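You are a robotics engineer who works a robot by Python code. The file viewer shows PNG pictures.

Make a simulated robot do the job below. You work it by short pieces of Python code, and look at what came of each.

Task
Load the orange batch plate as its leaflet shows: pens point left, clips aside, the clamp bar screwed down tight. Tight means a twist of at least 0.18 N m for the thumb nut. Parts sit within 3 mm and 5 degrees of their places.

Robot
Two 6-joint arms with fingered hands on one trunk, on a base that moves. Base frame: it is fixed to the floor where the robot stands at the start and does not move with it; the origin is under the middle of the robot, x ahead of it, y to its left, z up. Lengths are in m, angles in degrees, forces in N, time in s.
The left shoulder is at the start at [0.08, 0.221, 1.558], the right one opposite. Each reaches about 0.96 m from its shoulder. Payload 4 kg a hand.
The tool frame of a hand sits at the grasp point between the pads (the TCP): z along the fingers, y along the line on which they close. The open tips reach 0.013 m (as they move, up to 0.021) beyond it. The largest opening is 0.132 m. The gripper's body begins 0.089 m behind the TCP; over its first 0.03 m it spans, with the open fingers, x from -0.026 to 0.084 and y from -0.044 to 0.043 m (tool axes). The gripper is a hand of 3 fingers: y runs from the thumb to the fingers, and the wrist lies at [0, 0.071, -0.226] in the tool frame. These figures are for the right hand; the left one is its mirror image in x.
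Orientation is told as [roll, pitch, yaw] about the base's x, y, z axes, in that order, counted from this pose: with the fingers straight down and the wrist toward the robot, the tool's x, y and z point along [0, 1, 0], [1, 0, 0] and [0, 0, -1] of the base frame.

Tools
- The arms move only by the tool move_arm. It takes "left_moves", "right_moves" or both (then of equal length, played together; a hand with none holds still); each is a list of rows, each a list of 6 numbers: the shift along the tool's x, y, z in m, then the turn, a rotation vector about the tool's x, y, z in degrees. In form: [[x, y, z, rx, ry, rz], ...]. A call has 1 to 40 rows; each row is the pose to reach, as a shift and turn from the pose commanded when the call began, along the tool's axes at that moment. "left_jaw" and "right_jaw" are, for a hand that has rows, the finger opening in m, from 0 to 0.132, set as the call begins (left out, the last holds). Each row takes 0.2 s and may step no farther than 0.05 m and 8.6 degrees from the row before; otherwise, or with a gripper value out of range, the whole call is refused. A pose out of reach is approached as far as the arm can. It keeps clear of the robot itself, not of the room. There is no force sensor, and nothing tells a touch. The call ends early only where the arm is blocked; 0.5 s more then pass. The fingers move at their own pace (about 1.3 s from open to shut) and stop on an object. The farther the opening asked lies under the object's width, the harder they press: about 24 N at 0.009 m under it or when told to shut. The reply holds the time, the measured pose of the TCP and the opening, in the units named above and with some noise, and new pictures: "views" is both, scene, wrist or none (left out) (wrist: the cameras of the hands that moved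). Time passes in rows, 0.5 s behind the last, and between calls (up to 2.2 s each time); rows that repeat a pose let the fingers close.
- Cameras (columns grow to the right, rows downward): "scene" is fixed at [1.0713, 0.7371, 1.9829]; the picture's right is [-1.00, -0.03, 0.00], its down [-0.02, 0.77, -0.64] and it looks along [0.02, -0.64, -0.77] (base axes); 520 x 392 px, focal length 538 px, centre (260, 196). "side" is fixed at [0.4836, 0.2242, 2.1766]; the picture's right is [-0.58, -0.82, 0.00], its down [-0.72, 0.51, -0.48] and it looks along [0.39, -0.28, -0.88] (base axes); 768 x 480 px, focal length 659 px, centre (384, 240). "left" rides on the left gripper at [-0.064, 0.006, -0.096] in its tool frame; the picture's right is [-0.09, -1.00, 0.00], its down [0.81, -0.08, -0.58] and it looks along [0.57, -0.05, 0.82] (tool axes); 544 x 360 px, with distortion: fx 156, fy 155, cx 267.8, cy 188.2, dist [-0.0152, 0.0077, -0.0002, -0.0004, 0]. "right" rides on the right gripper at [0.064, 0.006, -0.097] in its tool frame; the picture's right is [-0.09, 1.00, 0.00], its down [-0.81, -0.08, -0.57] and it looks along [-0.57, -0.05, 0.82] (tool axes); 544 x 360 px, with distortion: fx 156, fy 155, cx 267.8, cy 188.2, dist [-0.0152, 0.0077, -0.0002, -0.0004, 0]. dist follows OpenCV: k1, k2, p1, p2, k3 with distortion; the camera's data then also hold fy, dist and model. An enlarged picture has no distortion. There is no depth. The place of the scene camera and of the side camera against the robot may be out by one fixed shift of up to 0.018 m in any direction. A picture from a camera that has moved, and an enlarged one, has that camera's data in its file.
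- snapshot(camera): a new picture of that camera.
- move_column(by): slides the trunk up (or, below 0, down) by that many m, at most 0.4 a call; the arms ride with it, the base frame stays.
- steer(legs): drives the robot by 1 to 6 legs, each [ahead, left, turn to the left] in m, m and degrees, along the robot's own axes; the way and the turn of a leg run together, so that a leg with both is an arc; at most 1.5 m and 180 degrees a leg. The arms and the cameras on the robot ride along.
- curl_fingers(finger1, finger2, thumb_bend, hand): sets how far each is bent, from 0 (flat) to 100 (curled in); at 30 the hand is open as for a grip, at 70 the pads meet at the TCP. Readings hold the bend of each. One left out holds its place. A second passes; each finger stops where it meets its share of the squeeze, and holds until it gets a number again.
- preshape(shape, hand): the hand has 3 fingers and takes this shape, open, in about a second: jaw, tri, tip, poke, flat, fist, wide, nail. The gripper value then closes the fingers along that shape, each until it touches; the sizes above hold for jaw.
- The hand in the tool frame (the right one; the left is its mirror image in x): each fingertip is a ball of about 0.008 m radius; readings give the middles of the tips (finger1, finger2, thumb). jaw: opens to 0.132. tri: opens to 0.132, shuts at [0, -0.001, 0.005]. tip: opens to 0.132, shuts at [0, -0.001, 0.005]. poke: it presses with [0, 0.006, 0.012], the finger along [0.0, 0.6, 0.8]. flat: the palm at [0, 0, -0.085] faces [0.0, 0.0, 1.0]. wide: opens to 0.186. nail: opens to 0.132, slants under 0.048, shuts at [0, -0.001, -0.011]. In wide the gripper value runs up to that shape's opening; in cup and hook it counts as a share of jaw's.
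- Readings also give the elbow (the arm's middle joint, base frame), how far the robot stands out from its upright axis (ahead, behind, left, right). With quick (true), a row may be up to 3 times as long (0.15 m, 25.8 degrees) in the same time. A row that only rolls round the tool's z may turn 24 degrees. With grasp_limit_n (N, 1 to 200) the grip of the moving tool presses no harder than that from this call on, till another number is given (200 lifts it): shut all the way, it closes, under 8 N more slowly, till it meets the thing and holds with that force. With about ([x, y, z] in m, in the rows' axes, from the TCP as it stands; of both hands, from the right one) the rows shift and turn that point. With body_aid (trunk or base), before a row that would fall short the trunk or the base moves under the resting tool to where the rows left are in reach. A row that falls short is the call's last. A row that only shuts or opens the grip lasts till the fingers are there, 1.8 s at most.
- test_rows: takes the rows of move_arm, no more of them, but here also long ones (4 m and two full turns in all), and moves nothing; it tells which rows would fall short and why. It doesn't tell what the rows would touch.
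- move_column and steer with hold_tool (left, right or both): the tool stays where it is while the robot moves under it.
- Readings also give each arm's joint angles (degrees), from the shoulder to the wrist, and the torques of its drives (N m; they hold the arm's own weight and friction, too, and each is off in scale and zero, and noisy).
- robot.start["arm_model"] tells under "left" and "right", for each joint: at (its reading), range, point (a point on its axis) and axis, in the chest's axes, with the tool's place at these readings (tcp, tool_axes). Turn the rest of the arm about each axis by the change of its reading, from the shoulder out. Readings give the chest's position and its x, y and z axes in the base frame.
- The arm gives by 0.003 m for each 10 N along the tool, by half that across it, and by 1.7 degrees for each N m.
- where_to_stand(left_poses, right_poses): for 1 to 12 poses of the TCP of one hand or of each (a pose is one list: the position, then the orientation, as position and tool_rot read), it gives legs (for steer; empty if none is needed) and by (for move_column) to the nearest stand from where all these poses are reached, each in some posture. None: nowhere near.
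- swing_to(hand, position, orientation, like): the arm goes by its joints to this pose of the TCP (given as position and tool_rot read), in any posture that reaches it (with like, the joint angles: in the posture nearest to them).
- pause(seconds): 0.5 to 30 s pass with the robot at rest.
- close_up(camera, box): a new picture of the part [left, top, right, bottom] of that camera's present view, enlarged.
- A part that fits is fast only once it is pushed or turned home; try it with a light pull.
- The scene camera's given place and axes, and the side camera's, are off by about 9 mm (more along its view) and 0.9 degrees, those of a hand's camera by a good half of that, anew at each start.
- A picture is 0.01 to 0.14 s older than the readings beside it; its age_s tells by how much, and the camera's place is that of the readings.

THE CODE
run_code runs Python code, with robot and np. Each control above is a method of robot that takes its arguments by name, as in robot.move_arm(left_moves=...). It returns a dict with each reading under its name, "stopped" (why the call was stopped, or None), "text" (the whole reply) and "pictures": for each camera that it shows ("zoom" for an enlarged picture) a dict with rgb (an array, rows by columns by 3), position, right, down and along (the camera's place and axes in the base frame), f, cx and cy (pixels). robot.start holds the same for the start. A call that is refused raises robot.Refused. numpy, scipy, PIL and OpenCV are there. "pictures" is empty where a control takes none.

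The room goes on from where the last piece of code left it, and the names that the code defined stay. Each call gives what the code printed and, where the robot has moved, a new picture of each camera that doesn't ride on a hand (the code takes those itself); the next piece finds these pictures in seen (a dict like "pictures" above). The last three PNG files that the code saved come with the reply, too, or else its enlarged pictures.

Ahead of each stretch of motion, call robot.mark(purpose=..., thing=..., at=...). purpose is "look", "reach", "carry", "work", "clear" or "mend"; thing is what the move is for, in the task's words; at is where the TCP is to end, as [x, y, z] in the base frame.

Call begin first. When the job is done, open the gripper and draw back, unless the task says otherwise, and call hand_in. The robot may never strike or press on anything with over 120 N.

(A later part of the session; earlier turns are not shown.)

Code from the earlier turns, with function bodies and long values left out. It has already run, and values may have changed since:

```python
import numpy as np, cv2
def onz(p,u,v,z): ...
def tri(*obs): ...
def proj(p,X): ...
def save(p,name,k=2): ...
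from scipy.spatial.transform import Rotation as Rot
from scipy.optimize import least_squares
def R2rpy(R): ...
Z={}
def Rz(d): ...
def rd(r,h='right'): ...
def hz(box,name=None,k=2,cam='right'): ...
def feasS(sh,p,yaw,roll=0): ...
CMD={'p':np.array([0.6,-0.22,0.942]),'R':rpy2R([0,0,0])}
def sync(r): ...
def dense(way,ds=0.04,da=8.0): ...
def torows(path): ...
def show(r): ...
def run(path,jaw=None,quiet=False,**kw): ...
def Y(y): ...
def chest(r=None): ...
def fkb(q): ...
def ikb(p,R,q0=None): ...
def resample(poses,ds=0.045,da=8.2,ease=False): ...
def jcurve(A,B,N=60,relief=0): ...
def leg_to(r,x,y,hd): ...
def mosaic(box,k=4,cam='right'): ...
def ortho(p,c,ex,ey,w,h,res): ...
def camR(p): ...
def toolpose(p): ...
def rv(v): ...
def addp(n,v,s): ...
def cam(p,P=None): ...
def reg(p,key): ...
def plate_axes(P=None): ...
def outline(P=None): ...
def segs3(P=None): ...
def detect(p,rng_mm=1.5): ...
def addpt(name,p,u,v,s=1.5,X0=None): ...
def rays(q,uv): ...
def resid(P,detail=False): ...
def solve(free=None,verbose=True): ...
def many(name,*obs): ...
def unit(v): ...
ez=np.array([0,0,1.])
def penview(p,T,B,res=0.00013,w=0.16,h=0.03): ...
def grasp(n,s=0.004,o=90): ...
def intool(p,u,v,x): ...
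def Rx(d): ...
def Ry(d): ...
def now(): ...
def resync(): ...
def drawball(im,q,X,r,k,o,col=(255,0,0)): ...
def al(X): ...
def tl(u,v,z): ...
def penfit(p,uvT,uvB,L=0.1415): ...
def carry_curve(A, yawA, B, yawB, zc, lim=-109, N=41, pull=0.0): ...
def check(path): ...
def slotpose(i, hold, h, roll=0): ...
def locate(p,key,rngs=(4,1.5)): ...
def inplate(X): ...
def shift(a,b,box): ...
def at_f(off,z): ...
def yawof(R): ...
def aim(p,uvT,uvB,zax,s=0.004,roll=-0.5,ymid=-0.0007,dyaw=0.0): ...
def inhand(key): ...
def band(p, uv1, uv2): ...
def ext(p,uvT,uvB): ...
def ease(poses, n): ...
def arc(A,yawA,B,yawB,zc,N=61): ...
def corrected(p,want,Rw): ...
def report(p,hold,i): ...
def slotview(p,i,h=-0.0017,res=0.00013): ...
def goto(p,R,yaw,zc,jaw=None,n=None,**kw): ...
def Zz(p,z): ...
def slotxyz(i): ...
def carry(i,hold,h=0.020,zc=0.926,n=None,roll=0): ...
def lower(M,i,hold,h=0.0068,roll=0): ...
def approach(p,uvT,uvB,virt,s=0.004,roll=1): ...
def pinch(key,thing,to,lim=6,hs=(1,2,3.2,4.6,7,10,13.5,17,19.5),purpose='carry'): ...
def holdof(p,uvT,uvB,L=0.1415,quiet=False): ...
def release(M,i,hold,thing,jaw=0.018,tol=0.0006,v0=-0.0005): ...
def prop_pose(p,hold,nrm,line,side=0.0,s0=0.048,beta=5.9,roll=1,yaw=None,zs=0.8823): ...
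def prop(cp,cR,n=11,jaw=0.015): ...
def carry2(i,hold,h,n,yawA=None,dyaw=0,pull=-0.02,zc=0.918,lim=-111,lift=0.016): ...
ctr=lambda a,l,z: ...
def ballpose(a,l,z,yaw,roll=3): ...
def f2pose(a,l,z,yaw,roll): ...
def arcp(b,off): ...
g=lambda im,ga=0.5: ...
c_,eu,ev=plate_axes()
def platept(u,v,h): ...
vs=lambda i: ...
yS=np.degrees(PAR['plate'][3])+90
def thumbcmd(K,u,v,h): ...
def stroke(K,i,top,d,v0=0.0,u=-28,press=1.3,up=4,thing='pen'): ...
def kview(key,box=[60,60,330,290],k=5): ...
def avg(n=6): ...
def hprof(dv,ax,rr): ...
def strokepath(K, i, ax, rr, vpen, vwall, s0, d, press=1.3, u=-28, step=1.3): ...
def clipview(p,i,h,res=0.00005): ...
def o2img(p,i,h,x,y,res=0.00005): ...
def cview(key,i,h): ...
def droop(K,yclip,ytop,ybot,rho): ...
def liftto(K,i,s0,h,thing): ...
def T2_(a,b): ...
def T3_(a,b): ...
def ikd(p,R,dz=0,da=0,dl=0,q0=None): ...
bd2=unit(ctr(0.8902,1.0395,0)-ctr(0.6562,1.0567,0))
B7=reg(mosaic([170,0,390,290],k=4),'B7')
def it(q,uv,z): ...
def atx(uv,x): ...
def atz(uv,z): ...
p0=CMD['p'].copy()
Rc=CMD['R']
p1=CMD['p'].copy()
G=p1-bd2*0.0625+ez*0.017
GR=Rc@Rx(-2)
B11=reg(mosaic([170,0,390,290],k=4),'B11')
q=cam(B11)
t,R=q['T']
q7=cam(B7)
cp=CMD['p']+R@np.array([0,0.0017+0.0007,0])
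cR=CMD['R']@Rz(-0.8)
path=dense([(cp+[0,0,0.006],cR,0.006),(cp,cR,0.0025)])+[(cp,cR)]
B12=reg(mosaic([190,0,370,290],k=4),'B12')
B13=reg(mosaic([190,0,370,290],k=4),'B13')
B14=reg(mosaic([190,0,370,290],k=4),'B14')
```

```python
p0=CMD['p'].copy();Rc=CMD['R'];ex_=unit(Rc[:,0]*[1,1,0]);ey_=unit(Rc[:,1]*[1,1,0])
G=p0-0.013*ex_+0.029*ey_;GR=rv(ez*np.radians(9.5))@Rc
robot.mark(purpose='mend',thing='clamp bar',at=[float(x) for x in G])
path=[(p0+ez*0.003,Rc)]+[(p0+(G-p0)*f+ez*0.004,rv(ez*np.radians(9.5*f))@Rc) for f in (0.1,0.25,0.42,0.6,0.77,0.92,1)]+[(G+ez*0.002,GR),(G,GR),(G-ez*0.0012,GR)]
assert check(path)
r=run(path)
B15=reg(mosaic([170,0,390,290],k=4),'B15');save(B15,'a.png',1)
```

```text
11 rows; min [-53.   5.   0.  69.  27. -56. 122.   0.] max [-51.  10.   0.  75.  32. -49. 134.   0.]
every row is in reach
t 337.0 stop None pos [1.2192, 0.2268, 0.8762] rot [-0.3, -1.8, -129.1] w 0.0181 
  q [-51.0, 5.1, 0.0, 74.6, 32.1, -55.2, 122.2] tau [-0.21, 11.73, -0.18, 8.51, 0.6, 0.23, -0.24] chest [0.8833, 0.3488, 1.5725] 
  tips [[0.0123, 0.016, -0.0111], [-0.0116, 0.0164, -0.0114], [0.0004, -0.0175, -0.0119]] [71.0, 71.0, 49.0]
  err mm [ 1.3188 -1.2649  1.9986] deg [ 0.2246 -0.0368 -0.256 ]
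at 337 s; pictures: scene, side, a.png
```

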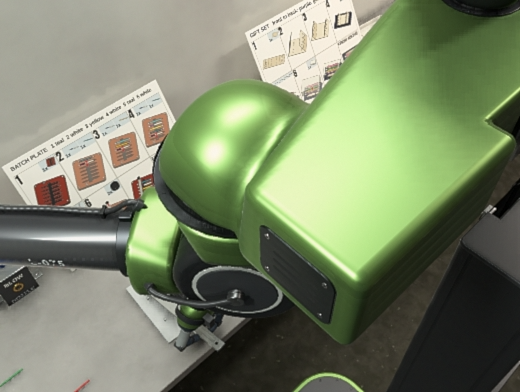

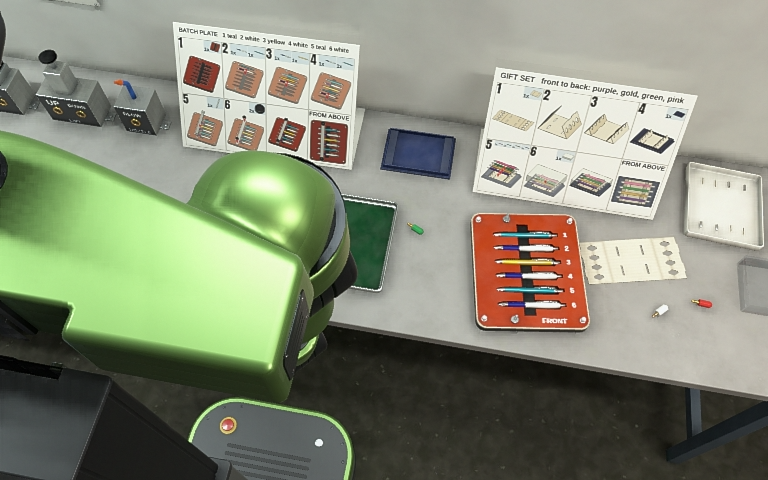

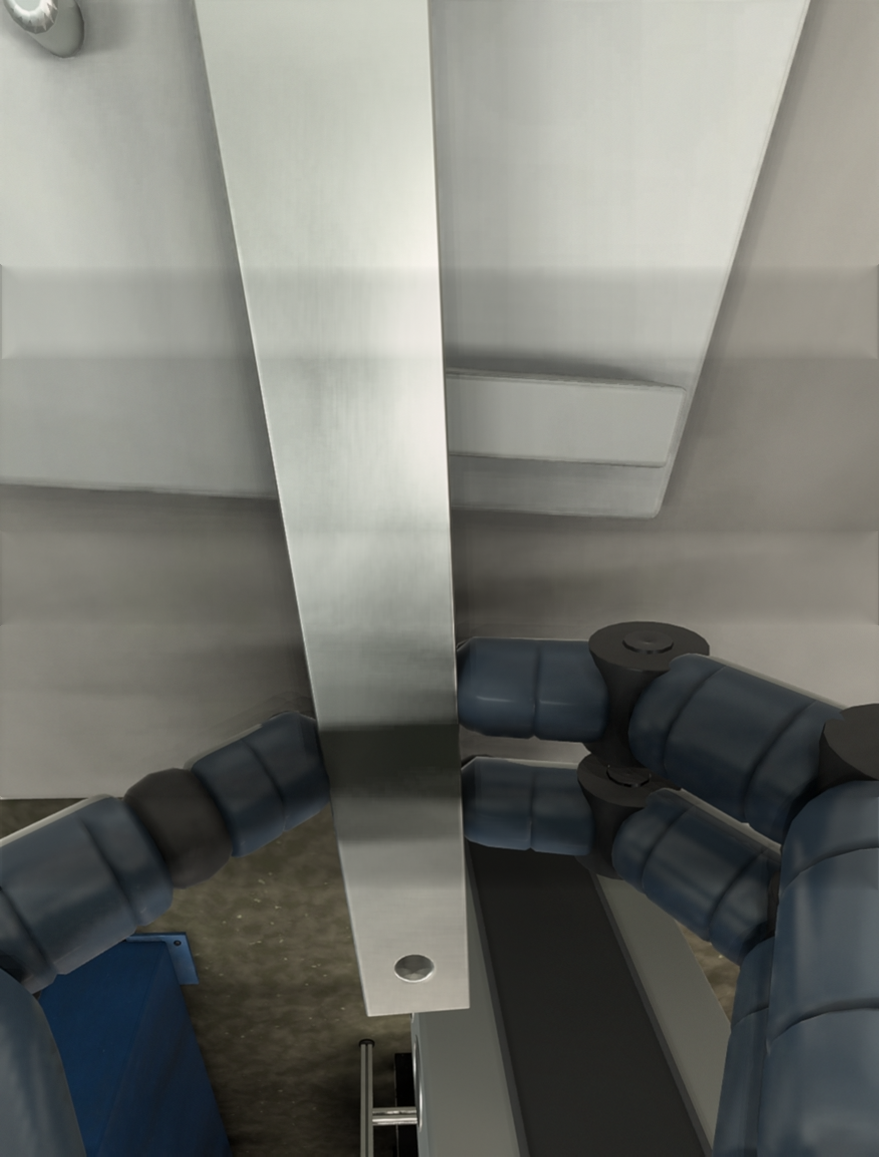

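```python
q=cam(B15);t,R=q['T']
for nm,uv,z in [('block R',(684,388),0.878),('block R2',(665,466),0.878),('block at bar',(447,378),0.878)]:print(nm,it(q,uv,z))
p1=CMD['p'].copy();Rc=CMD['R'];ex_=unit(Rc[:,0]*[1,1,0])
r=run([(p1-ez*0.0008,Rc)],quiet=True);p1=CMD['p'].copy();r=run([(p1,Rc)],jaw=0.0315,quiet=True)
G=p1+ex_*0.075+ez*0.017;GR=Rc@Ry(0)
robot.mark(purpose='reach',thing='clamp bar',at=[float(G[0]),float(G[1]),0.869])
r=run([(p1+ez*0.007,Rc),(p1+ez*0.015+ex_*0.008,Rc),(p1+ez*0.018+ex_*0.03,Rc),(p1+ez*0.018+ex_*0.056,GR),(G+ez*0.001-ex_*0.004,GR),(G,GR)])
B16=reg(mosaic([170,0,390,290],k=4),'B16');save(B16,'a.png',1)
q=cam(B16);t,R=q['T'];print(al(t))
```

```text
block R [49.3 43.1 -1.4]
block R2 [39.7 42.1 -1.4]
block at bar [53.5 11.5 -2.6]
t 340.4 stop None pos [1.2788, 0.1786, 0.8913] rot [-0.2, -1.8, -129.1] w 0.0313 
  q [-44.4, 13.8, 0.0, 66.3, 34.3, -59.1, 115.9] tau [-0.84, 14.5, -0.16, 7.67, 0.49, 0.14, -0.15] chest [0.8834, 0.3487, 1.5725] 
  tips [[0.0118, 0.0234, -0.0097], [-0.0117, 0.0243, -0.0102], [-0.0003, -0.0247, -0.0121]] [65.0, 65.0, 48.0]
  err mm [ 2.513  -2.4142  0.8986] deg [ 0.1617 -0.1145 -0.2526]
[0.7767 1.0309 0.8919]
at 340 s; pictures: scene, side, a.png
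```

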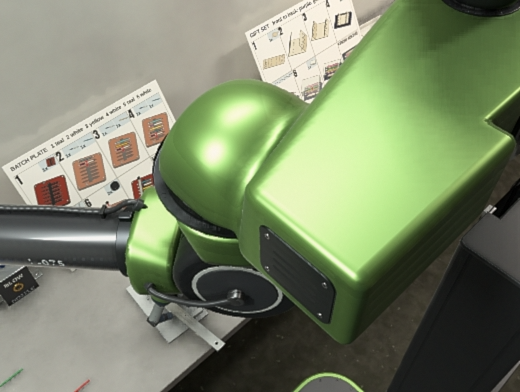

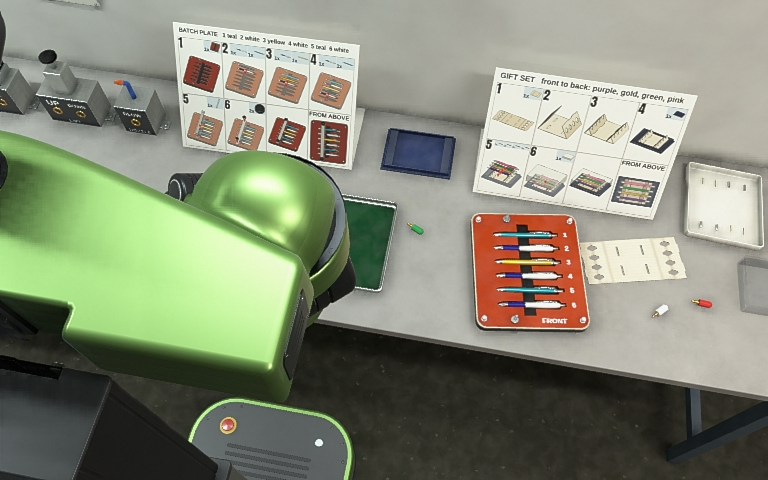

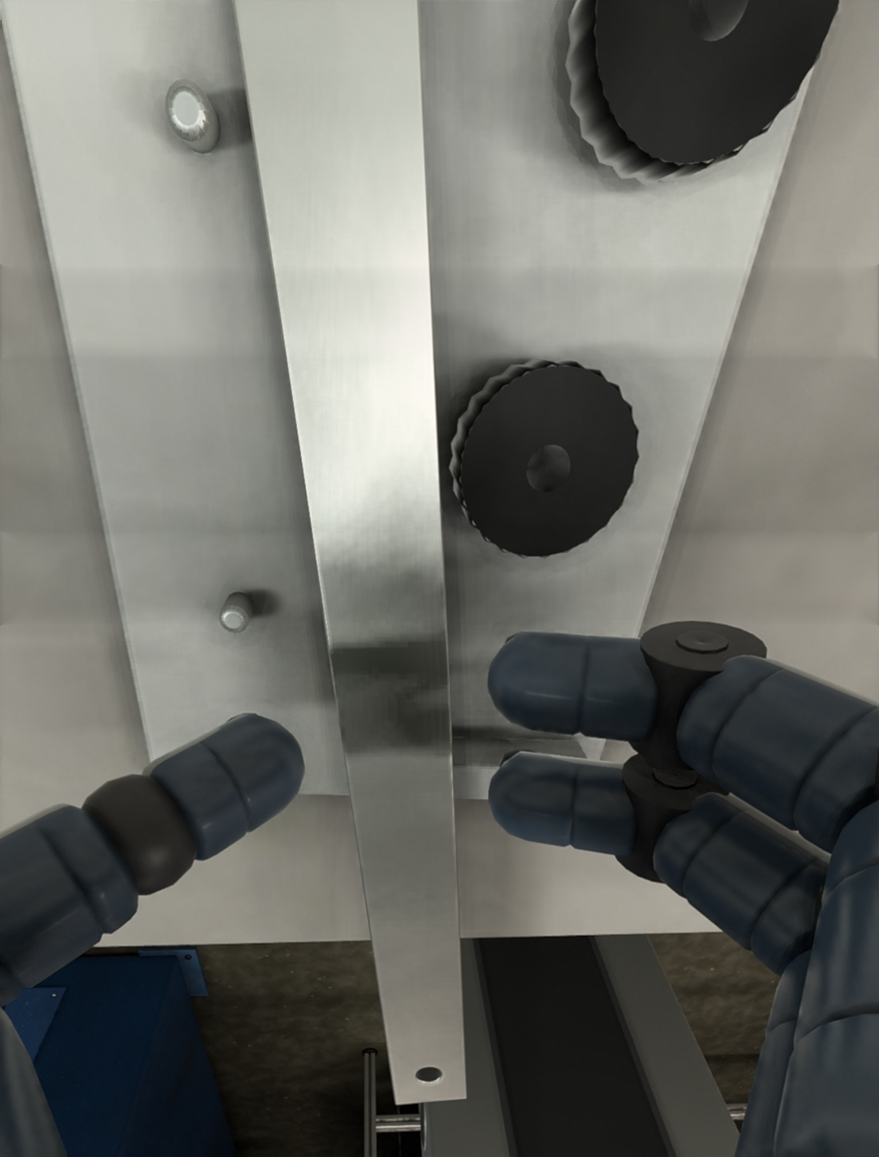

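```python
def baredges(p,L0,L1,R0,R1,rows):
    im=cv2.GaussianBlur(p['rgb'].astype(np.float32).mean(2),(0,0),0.8);out=[]
    for s,(a,b) in enumerate(((L0,L1),(R0,R1))):
        for y in rows:
            x=a[0]+(b[0]-a[0])*(y-a[1])/(b[1]-a[1]);x0=int(round(x))-5;pr=im[y-2:y+3,x0:x0+11]
            sl=(b[0]-a[0])/(b[1]-a[1]);pr=np.mean([np.interp(np.arange(11)+sl*(k-2),np.arange(11),pr[k]) for k in range(5)],0)
            d=np.abs(np.diff(pr));k=int(np.argmax(d))
            if 0<k<len(d)-1 and d[k]>2.5:
                w=d[k-1:k+2];out.append((s,x0+k+0.5+(w[2]-w[0])/w.sum(),y))
    return np.array(out)
BW=0.0215;BH=0.1217;BL=0.1352
def barfit(p,E,cL,cR_,hole,x0=None,W=None):
    W=W or BW;q=cam(p);t,R=q['T']
    def pose(x):return x[:3]*1e-3,Rot.from_euler('zyx',x[3:6],degrees=True).as_matrix()
    def f(x):
        c,Rb=pose(x);P=lambda X:proj(q,t+R@(c+Rb@np.array(X)));res=[]
        for s in (0,1):
            a,b=P([-0.13,(s-0.5)*W,0]),P([0.07,(s-0.5)*W,0]);tt=unit(b-a);e=E[E[:,0]==s][:,1:]-a;res+=list((tt[0]*e[:,1]-tt[1]*e[:,0])/0.6)
        res+=list((P([-BH,0,0])-hole)/0.6)+list((P([-x[6]*1e-3,-W/2,0])-cL)/0.8)+list((P([-x[6]*1e-3,W/2,0])-cR_)/0.8)
        return np.array(res)
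    s=least_squares(f,x0 if x0 is not None else [0,0,0,0,0,0,135],loss='soft_l1');print('bar centre',s.x[:3].round(1),'yaw,pitch,roll',s.x[3:6].round(2),'half len',round(s.x[6],1),'rms',round(np.sqrt(np.mean(s.fun**2)),2),len(E))
    return pose(s.x)
E=baredges(B16,(238,20),(396,1103),(418,20),(466,1098),list(range(20,1090,25)))
cb,Rb=barfit(B16,E,(396,1104),(466,1099),(429,1075));print(al(t+R@cb))
for nm,uv,z in [('block at bar',(454,735),0.866),('block R',(578,738),0.866),('nut2',(548,468),0.885),('pin',(233,619),0.875)]:print(nm,it(q,uv,z))
for p_,a in ((B11,[(240,20),(385,894),(423,20),(467,887),(422,853)]),(B15,[(200,20),(368,1016),(429,20),(469,1008),(414,968)])):
    E_=baredges(p_,*a[:4],list(range(20,a[3][1]-10,25)));c2,R2=barfit(p_,E_,a[1],a[3],a[4],[75,0,0,0,0,0,135]);t2,Rr=cam(p_)['T'];print(al(t2+Rr@c2))
```

```text
bar centre [ 1.8 -0.5  6. ] yaw,pitch,roll [ 0.42 -4.85  1.67] half len 135.0 rms 1.01 86
[0.7784 1.0314 0.8859]
block at bar [-22.3  12.3  26.4]
block R [-26.7  42.3  27.4]
nut2 [39.2 27.5  7.7]
pin [ 15.8 -30.2  15.8]
bar centre [76.7  0.5 12.3] yaw,pitch,roll [-0.84 -0.88  0.78] half len 134.7 rms 0.83 70
[0.7933 1.0474 0.8758]
bar centre [ 76.8  -0.4 -10.7] yaw,pitch,roll [ 0.17 -5.21  1.68] half len 135.0 rms 0.56 80
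[0.778  1.0328 0.8857]
at 340 s; pictures: none, as the robot has not moved
```

```python
Rw=R@Rz(0.42)@Ry(-4.85);want=t+R@cb+Rw@np.array([0,0.0007,0.0163])
cp=CMD['p']+want-t;cR=Rw@R.T@CMD['R'];print(al(want),al(cp))
path=dense([(cp+[0,0,0.008],cR,0.006),(cp,cR,0.004)])+[(cp,cR)];assert check(path)
r=run(path)
r=run([(cp,cR)]*7,jaw=0.0,grasp_limit_n=14)
B17=reg(mosaic([190,0,370,290],k=4),'B17')
robot.mark(purpose='carry',thing='clamp bar',at=[float(x) for x in platept(-40.7,0,0)])
R2=Y(yawof(cR))@Rx(-1)
r=run([(cp+[0,0,h*1e-3],cR@rv(f*Rot.from_matrix(cR.T@R2).as_rotvec())) for h,f in ((2,0),(5,0),(9,0.15),(15,0.4),(21,0.7),(26,0.9),(29,1))])
B18=reg(mosaic([190,0,370,290],k=4),'B18')
save(np.hstack([B17['rgb'],B18['rgb']]),'a.png',1)
```

```text
[0.7771 1.03   0.8697] [0.7749 1.0296 0.8682]
6 rows; min [-44.  16.   0.  54.  36. -59. 112.   0.] max [-43.  19.   0.  62.  39. -58. 115.   0.]
every row is in reach
t 341.8 stop None pos [1.2773, 0.177, 0.8701] rot [-4.8, -2.1, -129.5] w 0.0313 
  q [-42.9, 17.9, 0.0, 56.3, 38.3, -58.4, 113.0] tau [-0.26, 15.69, -0.28, 7.84, 0.6, 0.05, -0.17] chest [0.8837, 0.3486, 1.5725] 
  tips [[0.0118, 0.0234, -0.0097], [-0.0117, 0.0243, -0.0102], [-0.0003, -0.0247, -0.0121]] [65.0, 65.0, 48.0]
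  err mm [ 1.3324 -3.0702  1.9068] deg [-0.2451 -0.0871 -0.2267]
t 343.8 stop None pos [1.2773, 0.1771, 0.8697] rot [-4.7, -2.1, -129.5] w 0.0188 
  q [-42.9, 17.9, 0.0, 56.2, 38.3, -58.3, 112.9] tau [-0.23, 15.81, -0.11, 8.45, 0.59, -0.03, -0.09] chest [0.884, 0.3485, 1.5721] 
  tips [[0.0122, 0.0175, -0.011], [-0.012, 0.0166, -0.0111], [0.0, -0.0175, -0.0123]] [70.0, 71.0, 50.0]
  err mm [ 1.3324 -2.9702  1.5068] deg [-0.3085 -0.1643 -0.2231]
t 345.6 stop None pos [1.2775, 0.1785, 0.8976] rot [0.1, -0.9, -129.6] w 0.0186 
  q [-43.9, 12.9, 0.0, 68.3, 35.0, -59.5, 116.0] tau [0.06, 14.31, -0.04, 8.76, 0.64, 0.18, -0.17] chest [0.8838, 0.3485, 1.5721] 
  tips [[0.0113, 0.0161, -0.0106], [-0.012, 0.0169, -0.0118], [0.0, -0.0175, -0.0123]] [71.0, 71.0, 50.0]
  err mm [ 1.5324 -1.5702  0.4068] deg [ 0.0137 -0.1407 -0.3329]
at 346 s; pictures: scene, side, a.png
```

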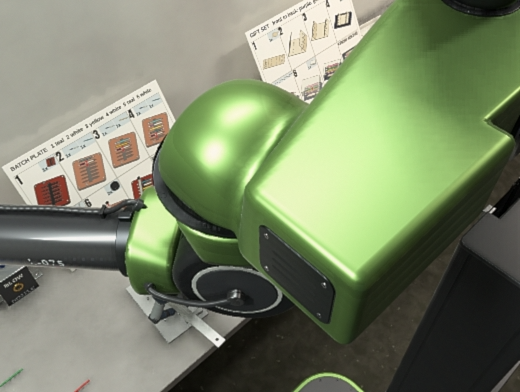

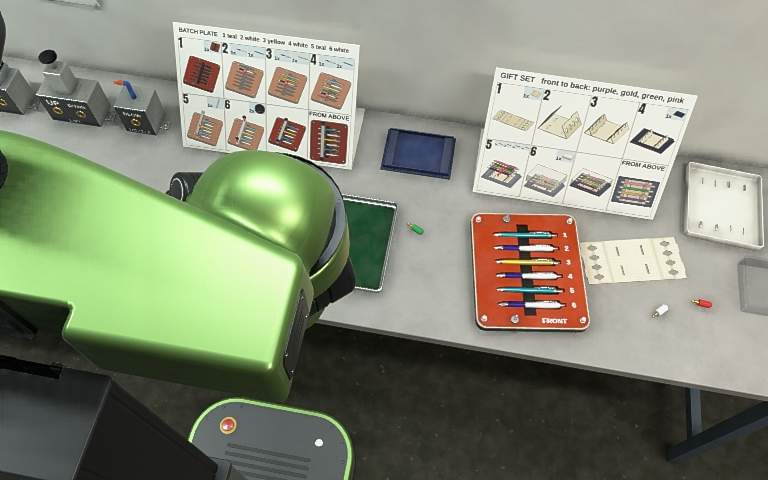

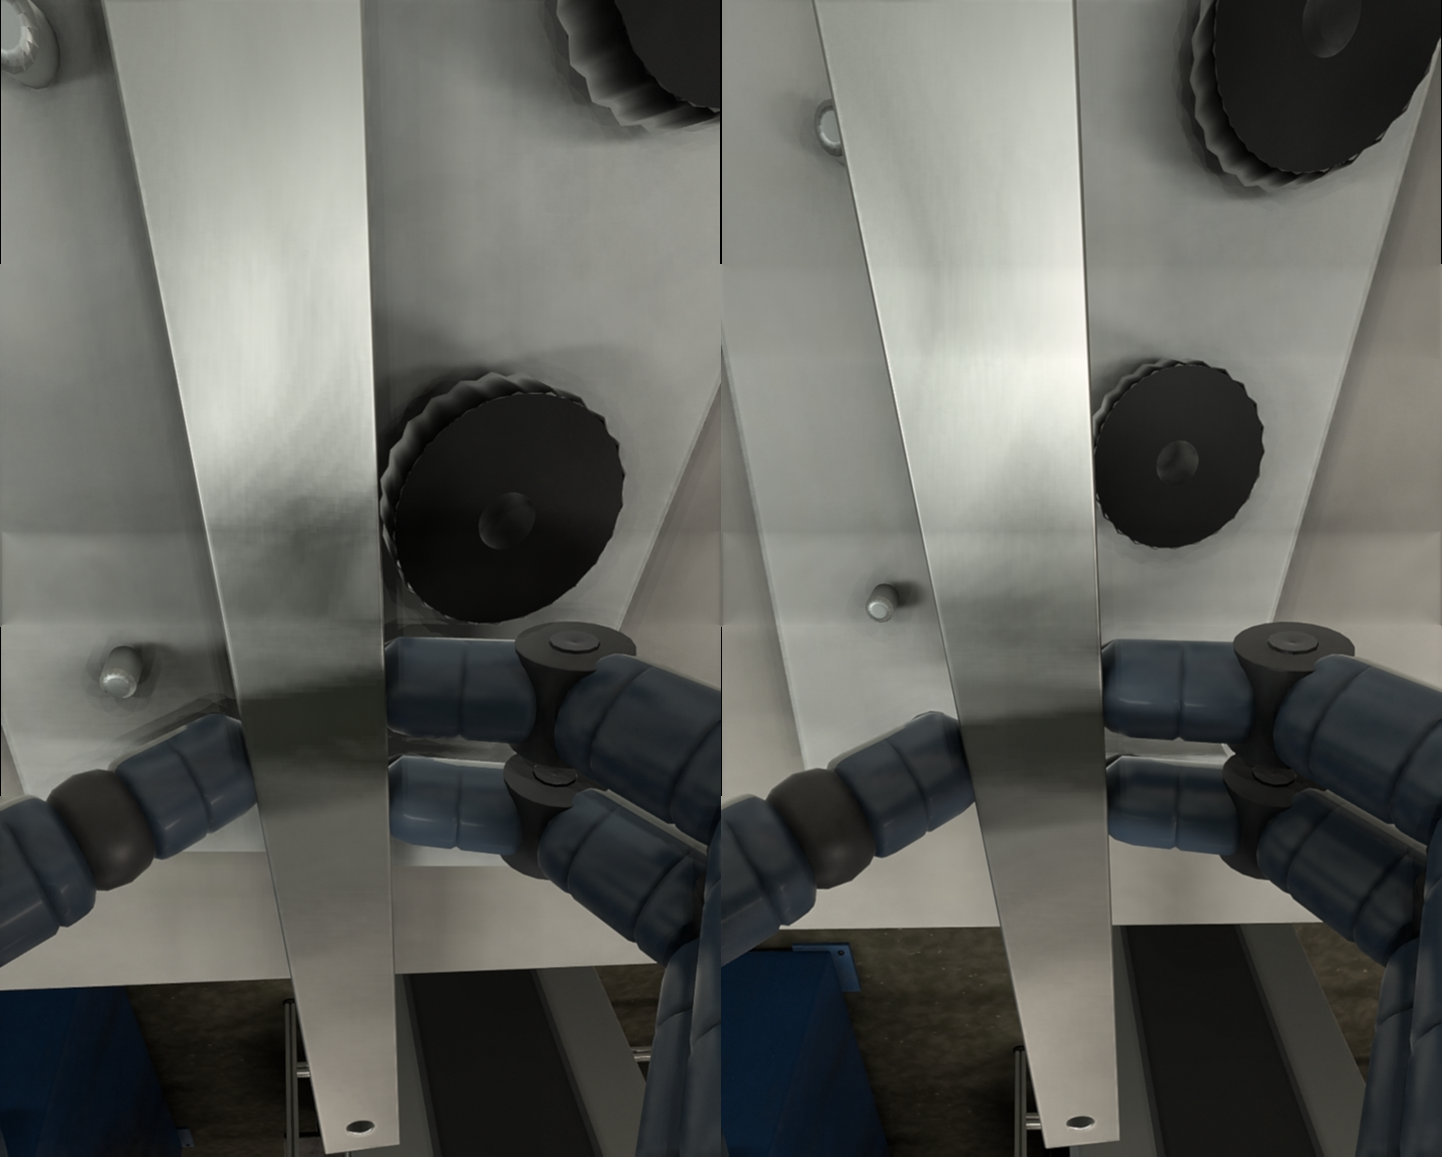

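```python
for p_,a in ((B17,[(108,20),(325,1153),(361,20),(399,1144),(360,1127)]),(B18,[(818-721,20),(1044-721,1148),(1074-721,20),(1119-721,1140),(1080-721,1122)])):
    E_=baredges(p_,*a[:4],list(range(20,a[3][1]-10,25)));cb,Rb=barfit(p_,E_,a[1],a[3],a[4],[0,0,-15,0,0,0,135])
def barpose(cb,Rb,h,u=-40.7,v=-0.2):
    # TCP pose that holds the bar level over the studs, its top face h mm above the plate
    Rw=Y(yS-180)@Rb.T;return platept(u,v,h)-Rw@cb,Rw
G,GR=barpose(cb,Rb,25.5+8.8+9);print(G,R2rpy(GR),ikb(G,GR))
A_=(CMD['p']+[0,0,0.006],CMD['R'])
cv_,ls=carry_curve(A_,yawof(CMD['R']),(G,GR),yS-180,0.922,lim=-112,pull=-0.03);print(ls.round(0))
path=ease([(CMD['p'],CMD['R'])]+cv_,27)
ends=[cb+Rb@np.array([s*0.135,0,0.009]) for s in (-1,1)]
W=np.array([[al(p+R_@x) for x in ends] for p,R_ in path]);print(W.reshape(-1,6).round(3))
ok=check(path)
```

```text
bar centre [  2.2   0.5 -18. ] yaw,pitch,roll [-0.24 -0.2   3.98] half len 134.7 rms 1.14 89
bar centre [  3.1  -0.  -17.9] yaw,pitch,roll [-0.47  0.17  3.03] half len 135.0 rms 0.98 90
[ 0.8332 -0.3709  0.9093] [  -0.1684   -3.0285 -126.0714] (array([  42.6542,   35.3567,    0.    ,   34.9649,   22.1228, -100.2587,   36.4192]), np.float64(1.9419902039660295e-07))
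[0. 0. 0. 0. 0. 0. 0. 0. 0. 0. 0. 0. 0. 0. 0. 0. 0. 0. 0. 0. 0. 0. 0. 0. 0. 0. 0. 0. 0. 0. 0. 0. 0. 0. 0. 0. 0. 0. 0. 0. 0.]
[[0.644 1.014 0.913 0.913 1.043 0.914]
 [0.65  0.999 0.919 0.918 1.029 0.919]
 [0.657 0.975 0.922 0.925 1.005 0.923]
 [0.664 0.946 0.924 0.932 0.977 0.925]
 [0.671 0.917 0.926 0.939 0.949 0.927]
 [0.677 0.888 0.927 0.945 0.92  0.928]
 [0.683 0.859 0.928 0.951 0.892 0.929]
 [0.688 0.83  0.929 0.956 0.863 0.93 ]
 [0.693 0.8   0.93  0.961 0.834 0.93 ]
 [0.698 0.771 0.93  0.966 0.806 0.931]
 [0.702 0.742 0.93  0.97  0.777 0.931]
 [0.706 0.712 0.931 0.974 0.748 0.931]
 [0.71  0.683 0.931 0.978 0.719 0.931]
 [0.713 0.653 0.931 0.981 0.69  0.931]
 [0.716 0.624 0.931 0.984 0.661 0.931]
 [0.719 0.594 0.931 0.986 0.632 0.931]
 [0.721 0.564 0.93  0.988 0.603 0.931]
 [0.723 0.535 0.93  0.99  0.574 0.93 ]
 [0.725 0.505 0.93  0.992 0.544 0.93 ]
 [0.726 0.475 0.929 0.993 0.515 0.929]
 [0.727 0.446 0.928 0.994 0.486 0.929]
 [0.727 0.416 0.928 0.994 0.457 0.928]
 [0.727 0.386 0.927 0.993 0.428 0.927]
 [0.726 0.357 0.925 0.992 0.399 0.925]
 [0.724 0.331 0.923 0.991 0.374 0.924]
 [0.722 0.314 0.921 0.989 0.358 0.921]
 [0.721 0.306 0.918 0.988 0.35  0.918]]
27 rows; min [ -44.    2.    0.   35.   22. -107.   36.    0.] max [ 43.  35.   0.  86.  38. -61. 116.   0.]
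every row is in reach
at 346 s; pictures: scene, side
```

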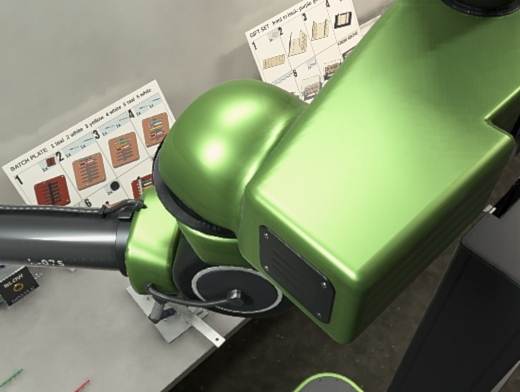

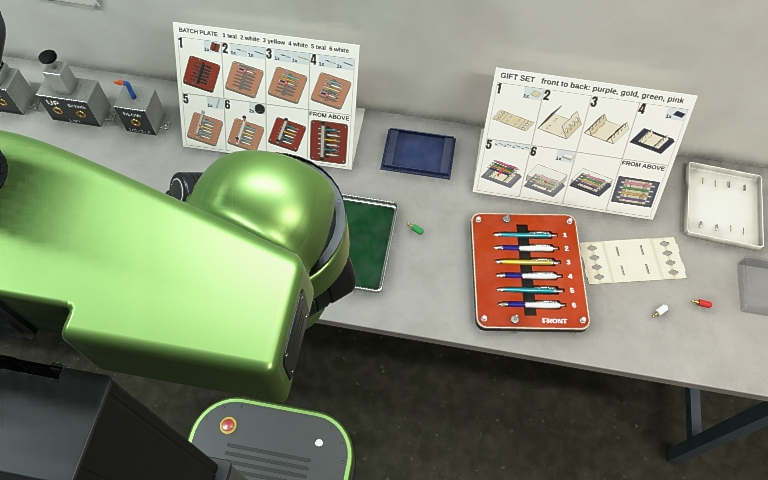

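```python
G,GR=barpose(cb,Rb,25.5+8.8+13)
cv_,ls=carry_curve(A_,yawof(CMD['R']),(G,GR),yS-180,0.922,lim=-112,pull=-0.03)
path=ease([(CMD['p'],CMD['R'])]+cv_,27);assert check(path)
r=run(path)
C1=mosaic([150,0,400,295],k=5);locate(C1,'C1');save(C1,'a.png',1)
```

```text
27 rows; min [ -44.    2.    0.   37.   22. -107.   37.    0.] max [ 43.  35.   0.  86.  38. -61. 116.   0.]
every row is in reach
t 351.5 stop None pos [0.8331, -0.3731, 0.9154] rot [0.2, -2.7, -126.4] w 0.0186 
  q [43.2, 33.5, 0.0, 39.6, 22.7, -102.8, 37.1] tau [0.08, 20.23, -0.13, 7.26, 0.38, -0.52, -0.17] chest [0.884, 0.3466, 1.572] 
  tips [[0.0113, 0.0161, -0.0106], [-0.0122, 0.0168, -0.0114], [0.0, -0.0179, -0.0115]] [71.0, 71.0, 50.0]
  err mm [-0.139  -2.1988  2.11  ] deg [ 0.0475 -0.491  -0.3102]
C1 edges 52 rms px 0.9 corr [-1.18 -1.76  0.53 -1.5  -2.91  1.76]
at 352 s; pictures: scene, side, a.png
```

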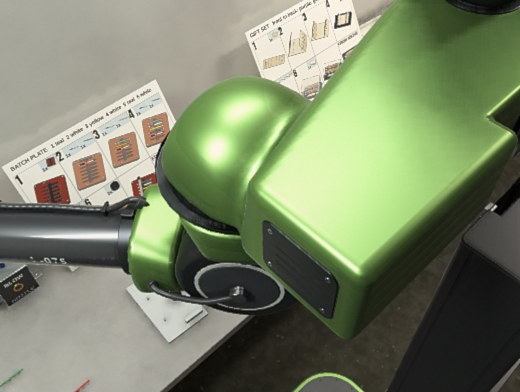

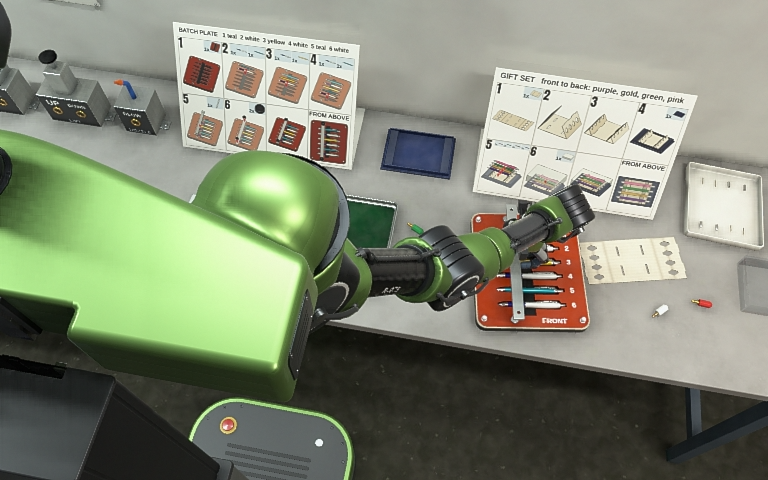

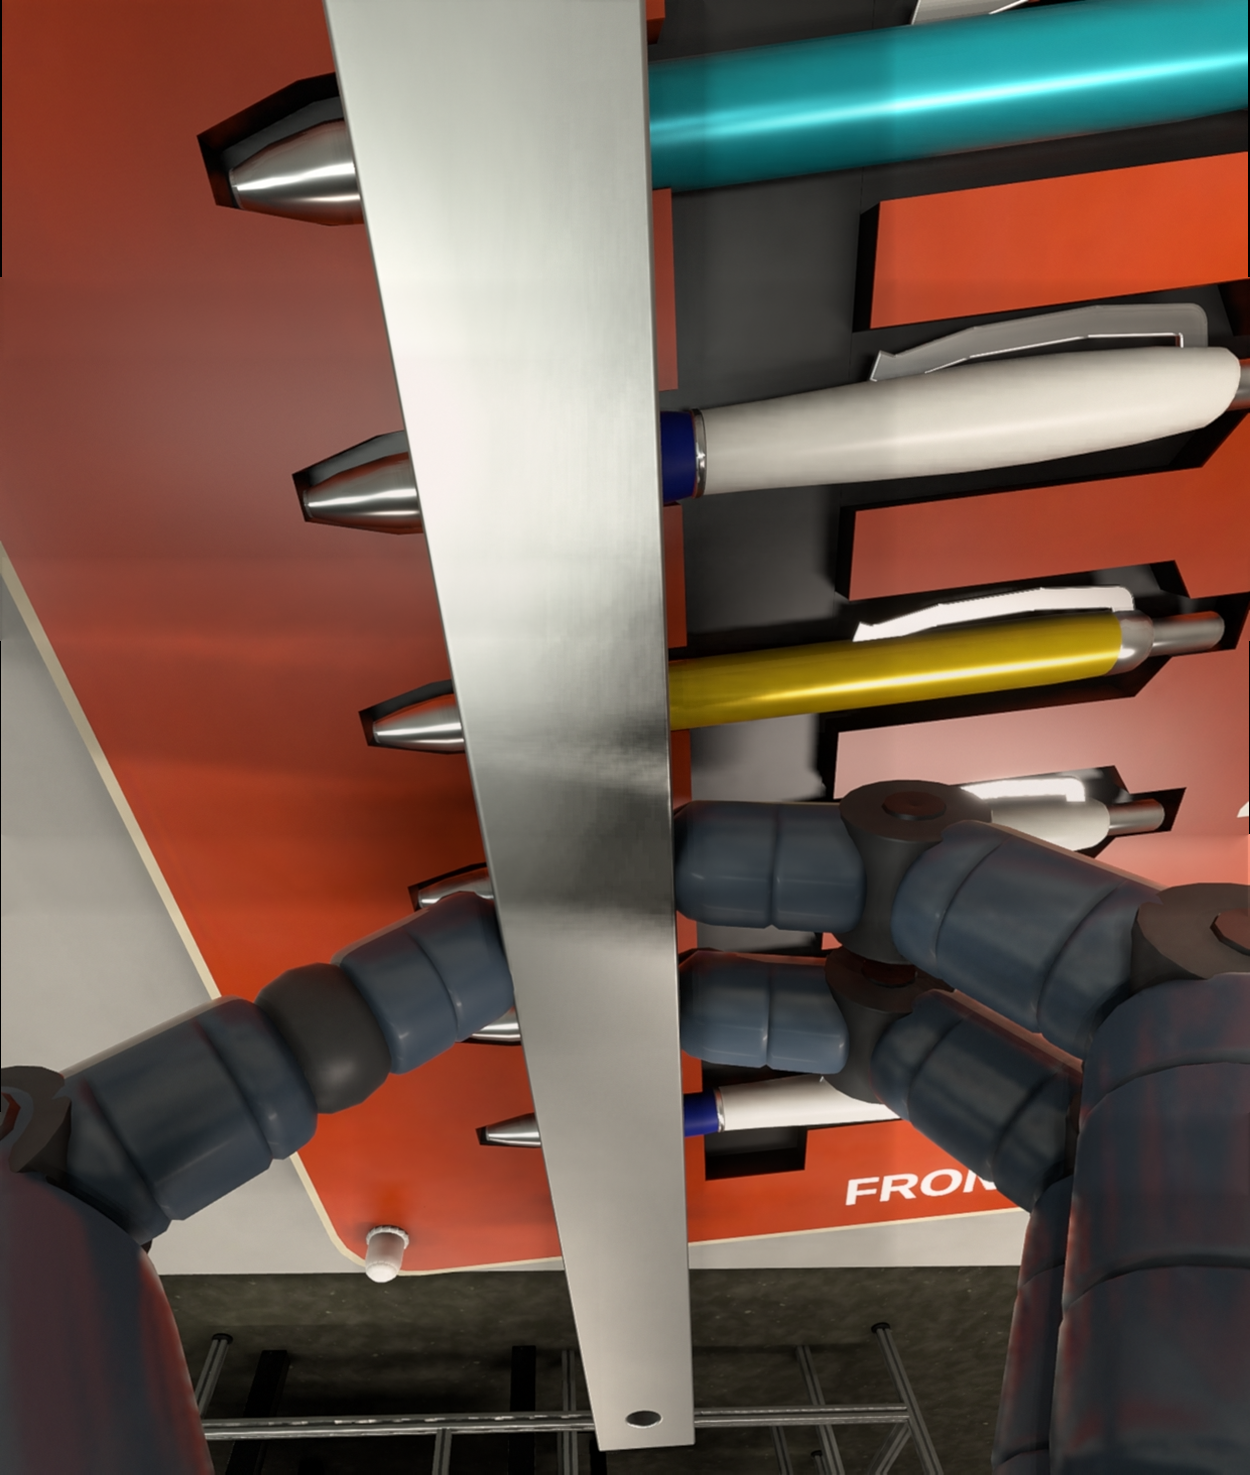

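```python
a=[(329,20),(600,1450),(644,20),(695,1444),(644,1419)]
E_=baredges(C1,*a[:4],list(range(20,1430,25)));cb,Rb=barfit(C1,E_,a[1],a[3],a[4],[0,0,-15,0,0,0,135])
def holes(p,cb,Rb):
    t,R=cam(p)['T'];H=[inplate(t+R@(cb+Rb@np.array([s*BH,0,0]))) for s in (-1,1)];print('holes N,F (top face)',H[0].round(1),H[1].round(1),'roll',round(np.degrees(np.arcsin((R@Rb)[2,1])),1));return H
holes(C1,cb,Rb)
Sd=mosaic([465,195,600,340],k=6,cam='side');save(Sd,'a.png',1.3);print(Sd['rgb'].shape)
```

```text
bar centre [  1.8  -0.4 -17.5] yaw,pitch,roll [-0.06 -0.96  1.14] half len 134.8 rms 1.22 110
holes N,F (top face) [ -40.9 -122.7   50.1] [-37.6 120.7  47.5] roll 1.7
(870, 810, 3)
at 352 s; pictures: a.png
```

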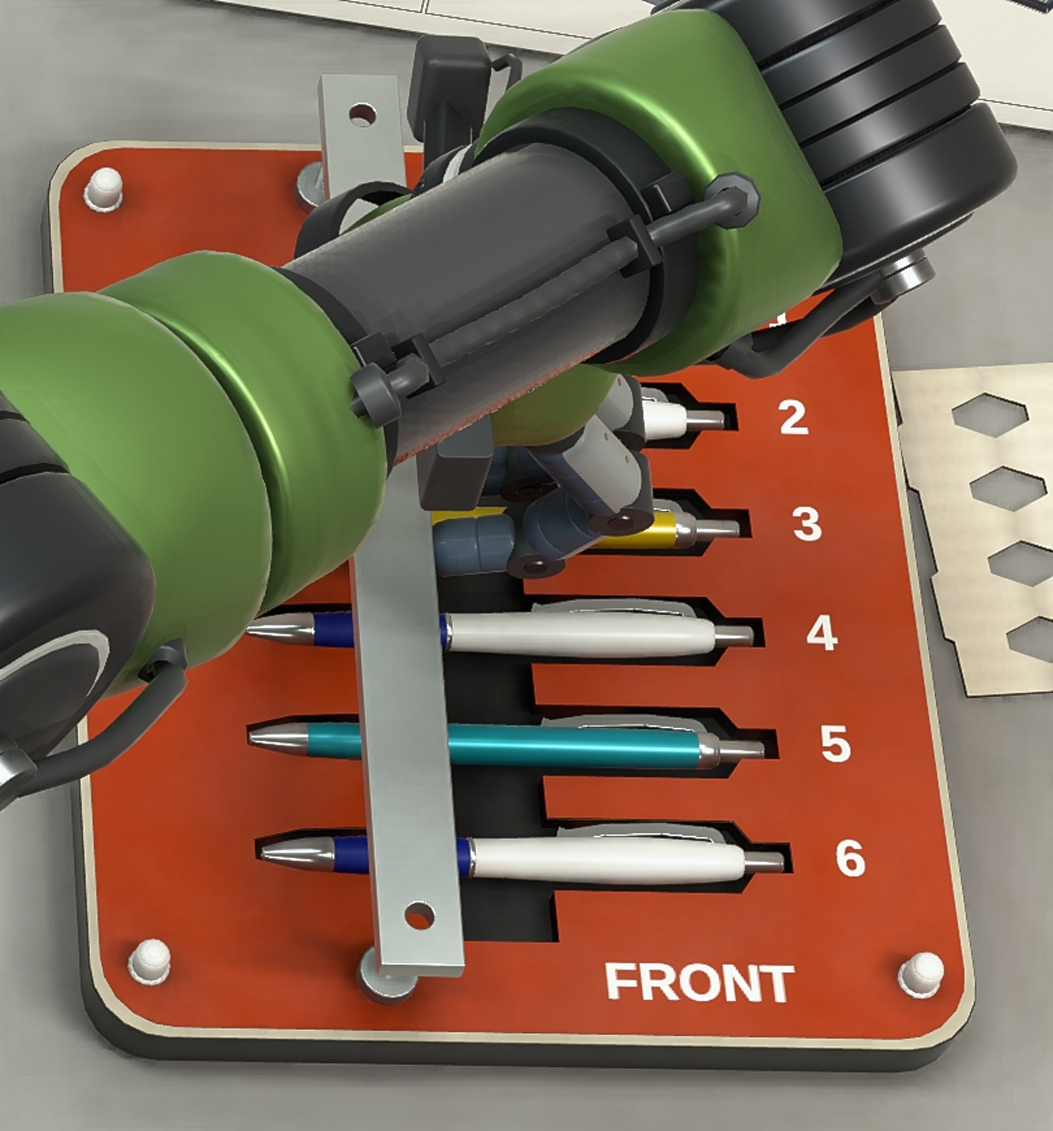

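```python
P0=Z['plate_full_side'];print(P0['rgb'].shape,P0['f'],P0['cx'],P0['cy'],Sd['f'],Sd['cx'],Sd['cy'])
q0=cam(reg(dict(P0),'side'));qS=cam(reg(dict(Sd),'side'));print(inplate(qS['position']))
ims=[]
for v in (121.5,-121.9):
    row=[]
    for qq,h in ((q0,25.5),(qS,48.8),(q0,0),(qS,0)):
        im=ortho(qq,platept(-40.7 if h else -105,v,h),eu,ev,0.036,0.036,0.0001).copy();cv2.drawMarker(im,(180,180),(0,255,0),cv2.MARKER_CROSS,14,1);row.append(im)
    ims.append(np.hstack(row))
save(np.vstack(ims),'a.png',1)
```

```text
(480, 768, 3) 2434.7 -173.5 129.2 3956.4 -486.0 270.0
[-315.6761 -632.6623 1300.8711]
at 352 s; pictures: a.png
```

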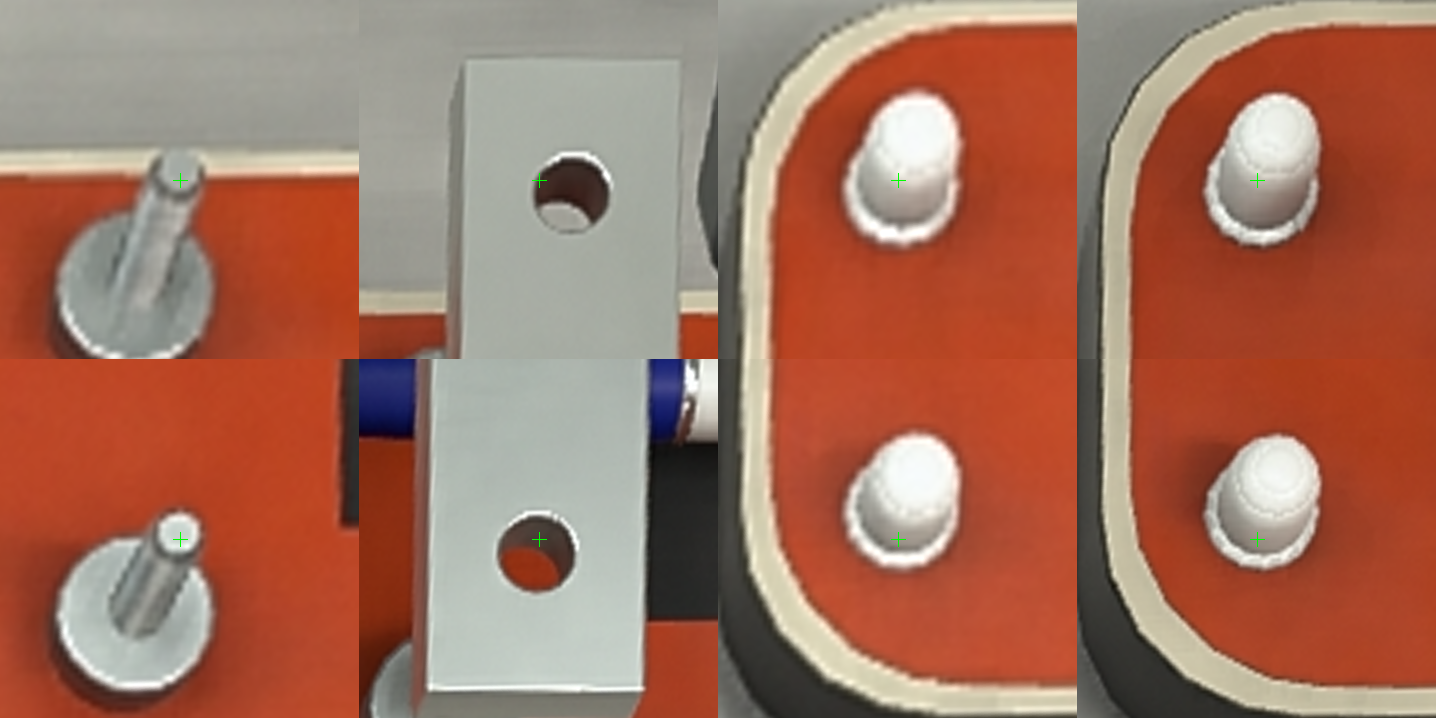

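```python
t,R=cam(C1)['T'];ctrb=t+R@cb
def movebar(du,dv,dh,dyaw):
    Rr=rv(ez*np.radians(dyaw));arm_=R@cb
    return CMD['p']+(du*eu+dv*ev+dh*ez)*1e-3+(arm_-Rr@arm_),Rr@CMD['R']
cp,cR=movebar(-1.55,2.3,-12,0.8)
r=run(dense([(cp+ez*0.004,cR,0.0045),(cp,cR,0.002)])+[(cp,cR)])
def sideholes(h):
    Sd=mosaic([490,200,540,330],k=6,cam='side');qS=cam(reg(dict(Sd),'side'));row=[]
    for v in (121.5,-121.9):
        im=ortho(qS,platept(-40.7-0.2,v+1.0,h),eu,ev,0.036,0.036,0.00006).copy();cv2.drawMarker(im,(300,300),(0,255,0),cv2.MARKER_CROSS,14,1);cv2.circle(im,(300,300),67,(0,255,0),1);row.append(im)
    save(np.hstack(row),'b.png',1);return Sd
C2=mosaic([150,0,400,295],k=5);locate(C2,'C2')
def refit(p,cb,Rb):
    q=cam(p);t,R=q['T'];P=lambda X:proj(q,t+R@(cb+Rb@np.array(X)))
    E_=baredges(p,P([0.07,-BW/2,0]),P([-0.135,-BW/2,0]),P([0.07,BW/2,0]),P([-0.135,BW/2,0]),list(range(20,1430,25)))
    return E_,P([-0.135,-BW/2,0]),P([-0.135,BW/2,0]),P([-BH,0,0])
print(refit(C2,cb,Rb)[1:]);H=holes(C2,cb,Rb)
Sd2=sideholes((H[0][2]+H[1][2])/2+0.5);save(C2['rgb'][1300:,500:800],'a.png',2)
```

```text
t 353.7 stop None pos [0.8354, -0.3721, 0.9018] rot [-0.2, -3.1, -125.6] w 0.0186 
  q [42.7, 35.8, 0.0, 33.2, 21.9, -99.0, 35.3] tau [0.04, 19.63, -0.08, 7.61, 0.4, -0.67, -0.15] chest [0.8842, 0.3466, 1.572] 
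  tips [[0.0113, 0.0161, -0.0106], [-0.0122, 0.0168, -0.0114], [0.0, -0.0179, -0.0115]] [71.0, 71.0, 50.0]
  err mm [-0.6111 -1.0903  0.51  ] deg [-0.0399  0.0671 -0.3303]
C2 edges 40 rms px 0.56 corr [-0.07 -2.46 -0.52 -2.6  -2.64 -0.28]
(array([ 599.2696, 1450.457 ]), array([ 694.5447, 1444.2907]), array([ 643.5849, 1419.0388]))
holes N,F (top face) [ -40.9 -120.    37.7] [-41.  123.4  33.4] roll 2.0
at 354 s; pictures: scene, side, b.png, a.png
```

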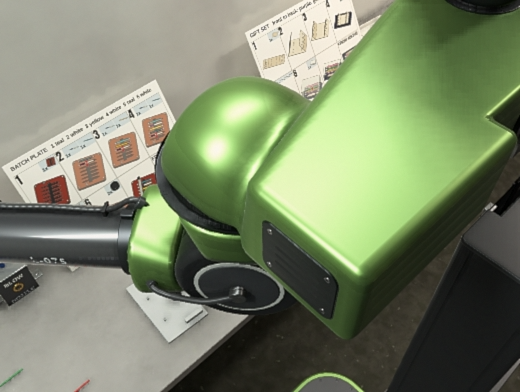

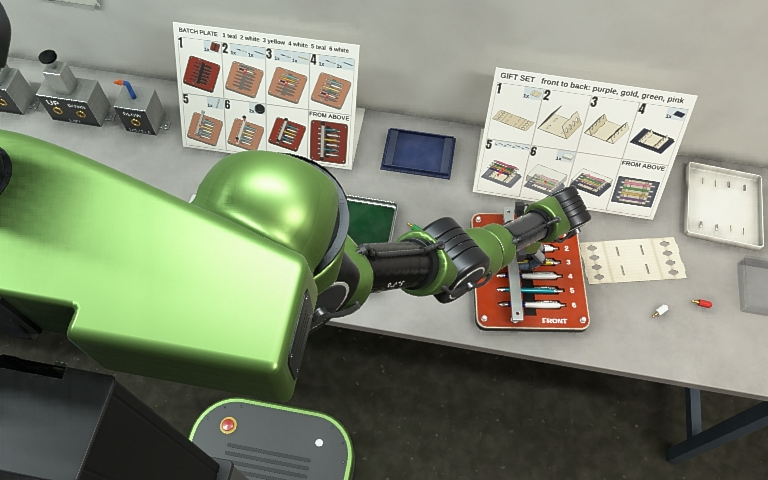

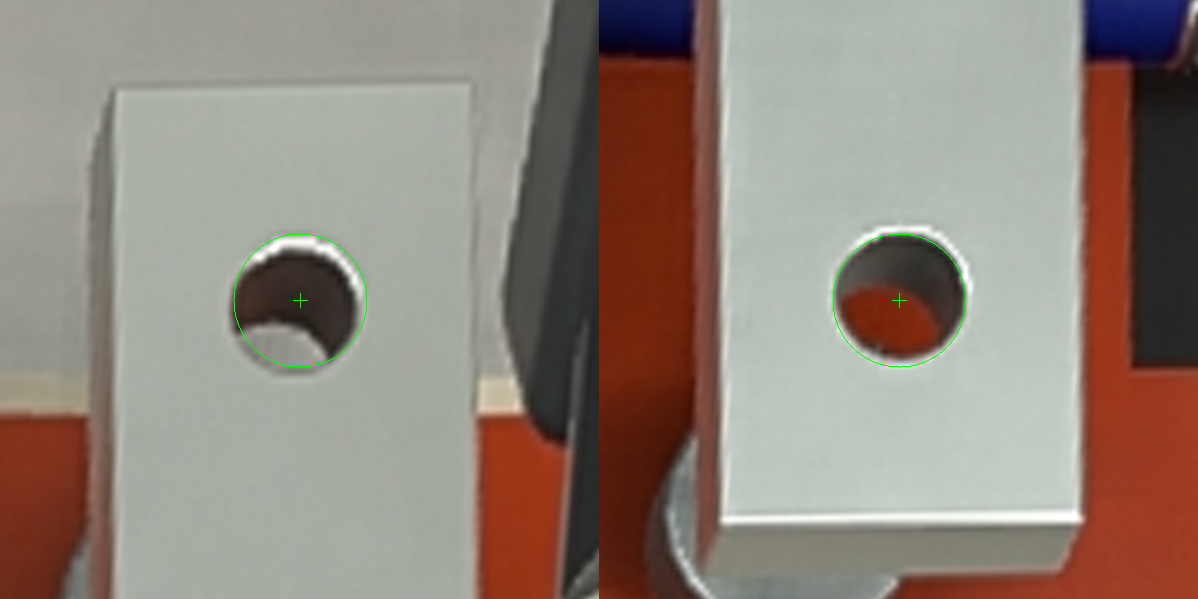

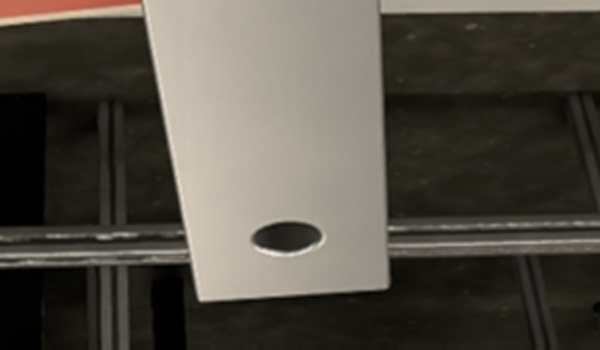

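```python
p0=CMD['p'].copy();Rc=CMD['R']
path=[(p0-ez*h*1e-3,Rc) for h in (2,4,6,8.5,11,13,14,14)];assert check(path)
r=run(path)
C3=mosaic([150,0,400,295],k=5);locate(C3,'C3');print(refit(C3,cb,Rb)[1:]);H=holes(C3,cb,Rb)
Sd3=sideholes(22);save(C3,'a.png',0.8)
```

```text
8 rows; min [ 42.  37.   0.  20.  21. -98.  33.   0.] max [ 42.  41.   0.  31.  22. -92.  35.   0.]
every row is in reach
t 355.6 stop None pos [0.8354, -0.372, 0.888] rot [-0.2, -3.1, -125.6] w 0.0186 
  q [42.7, 39.3, 0.0, 23.9, 21.6, -93.6, 33.2] tau [-0.04, 21.17, -0.3, 6.62, 0.39, -0.57, -0.16] chest [0.8842, 0.3466, 1.572] 
  tips [[0.0113, 0.0161, -0.0106], [-0.0122, 0.0168, -0.0114], [0.0, -0.0179, -0.0115]] [71.0, 71.0, 50.0]
  err mm [-0.6111 -0.9903  0.71  ] deg [-0.0399  0.0671 -0.3303]
C3 edges 40 rms px 1.46 corr [-0.24 -1.34  0.44 -1.98 -4.   -0.11]
(array([ 599.2696, 1450.457 ]), array([ 694.5447, 1444.2907]), array([ 643.5849, 1419.0388]))
holes N,F (top face) [ -41.1 -120.7   23.7] [-41.3 122.7  19.7] roll 1.9
at 356 s; pictures: scene, side, b.png, a.png
```

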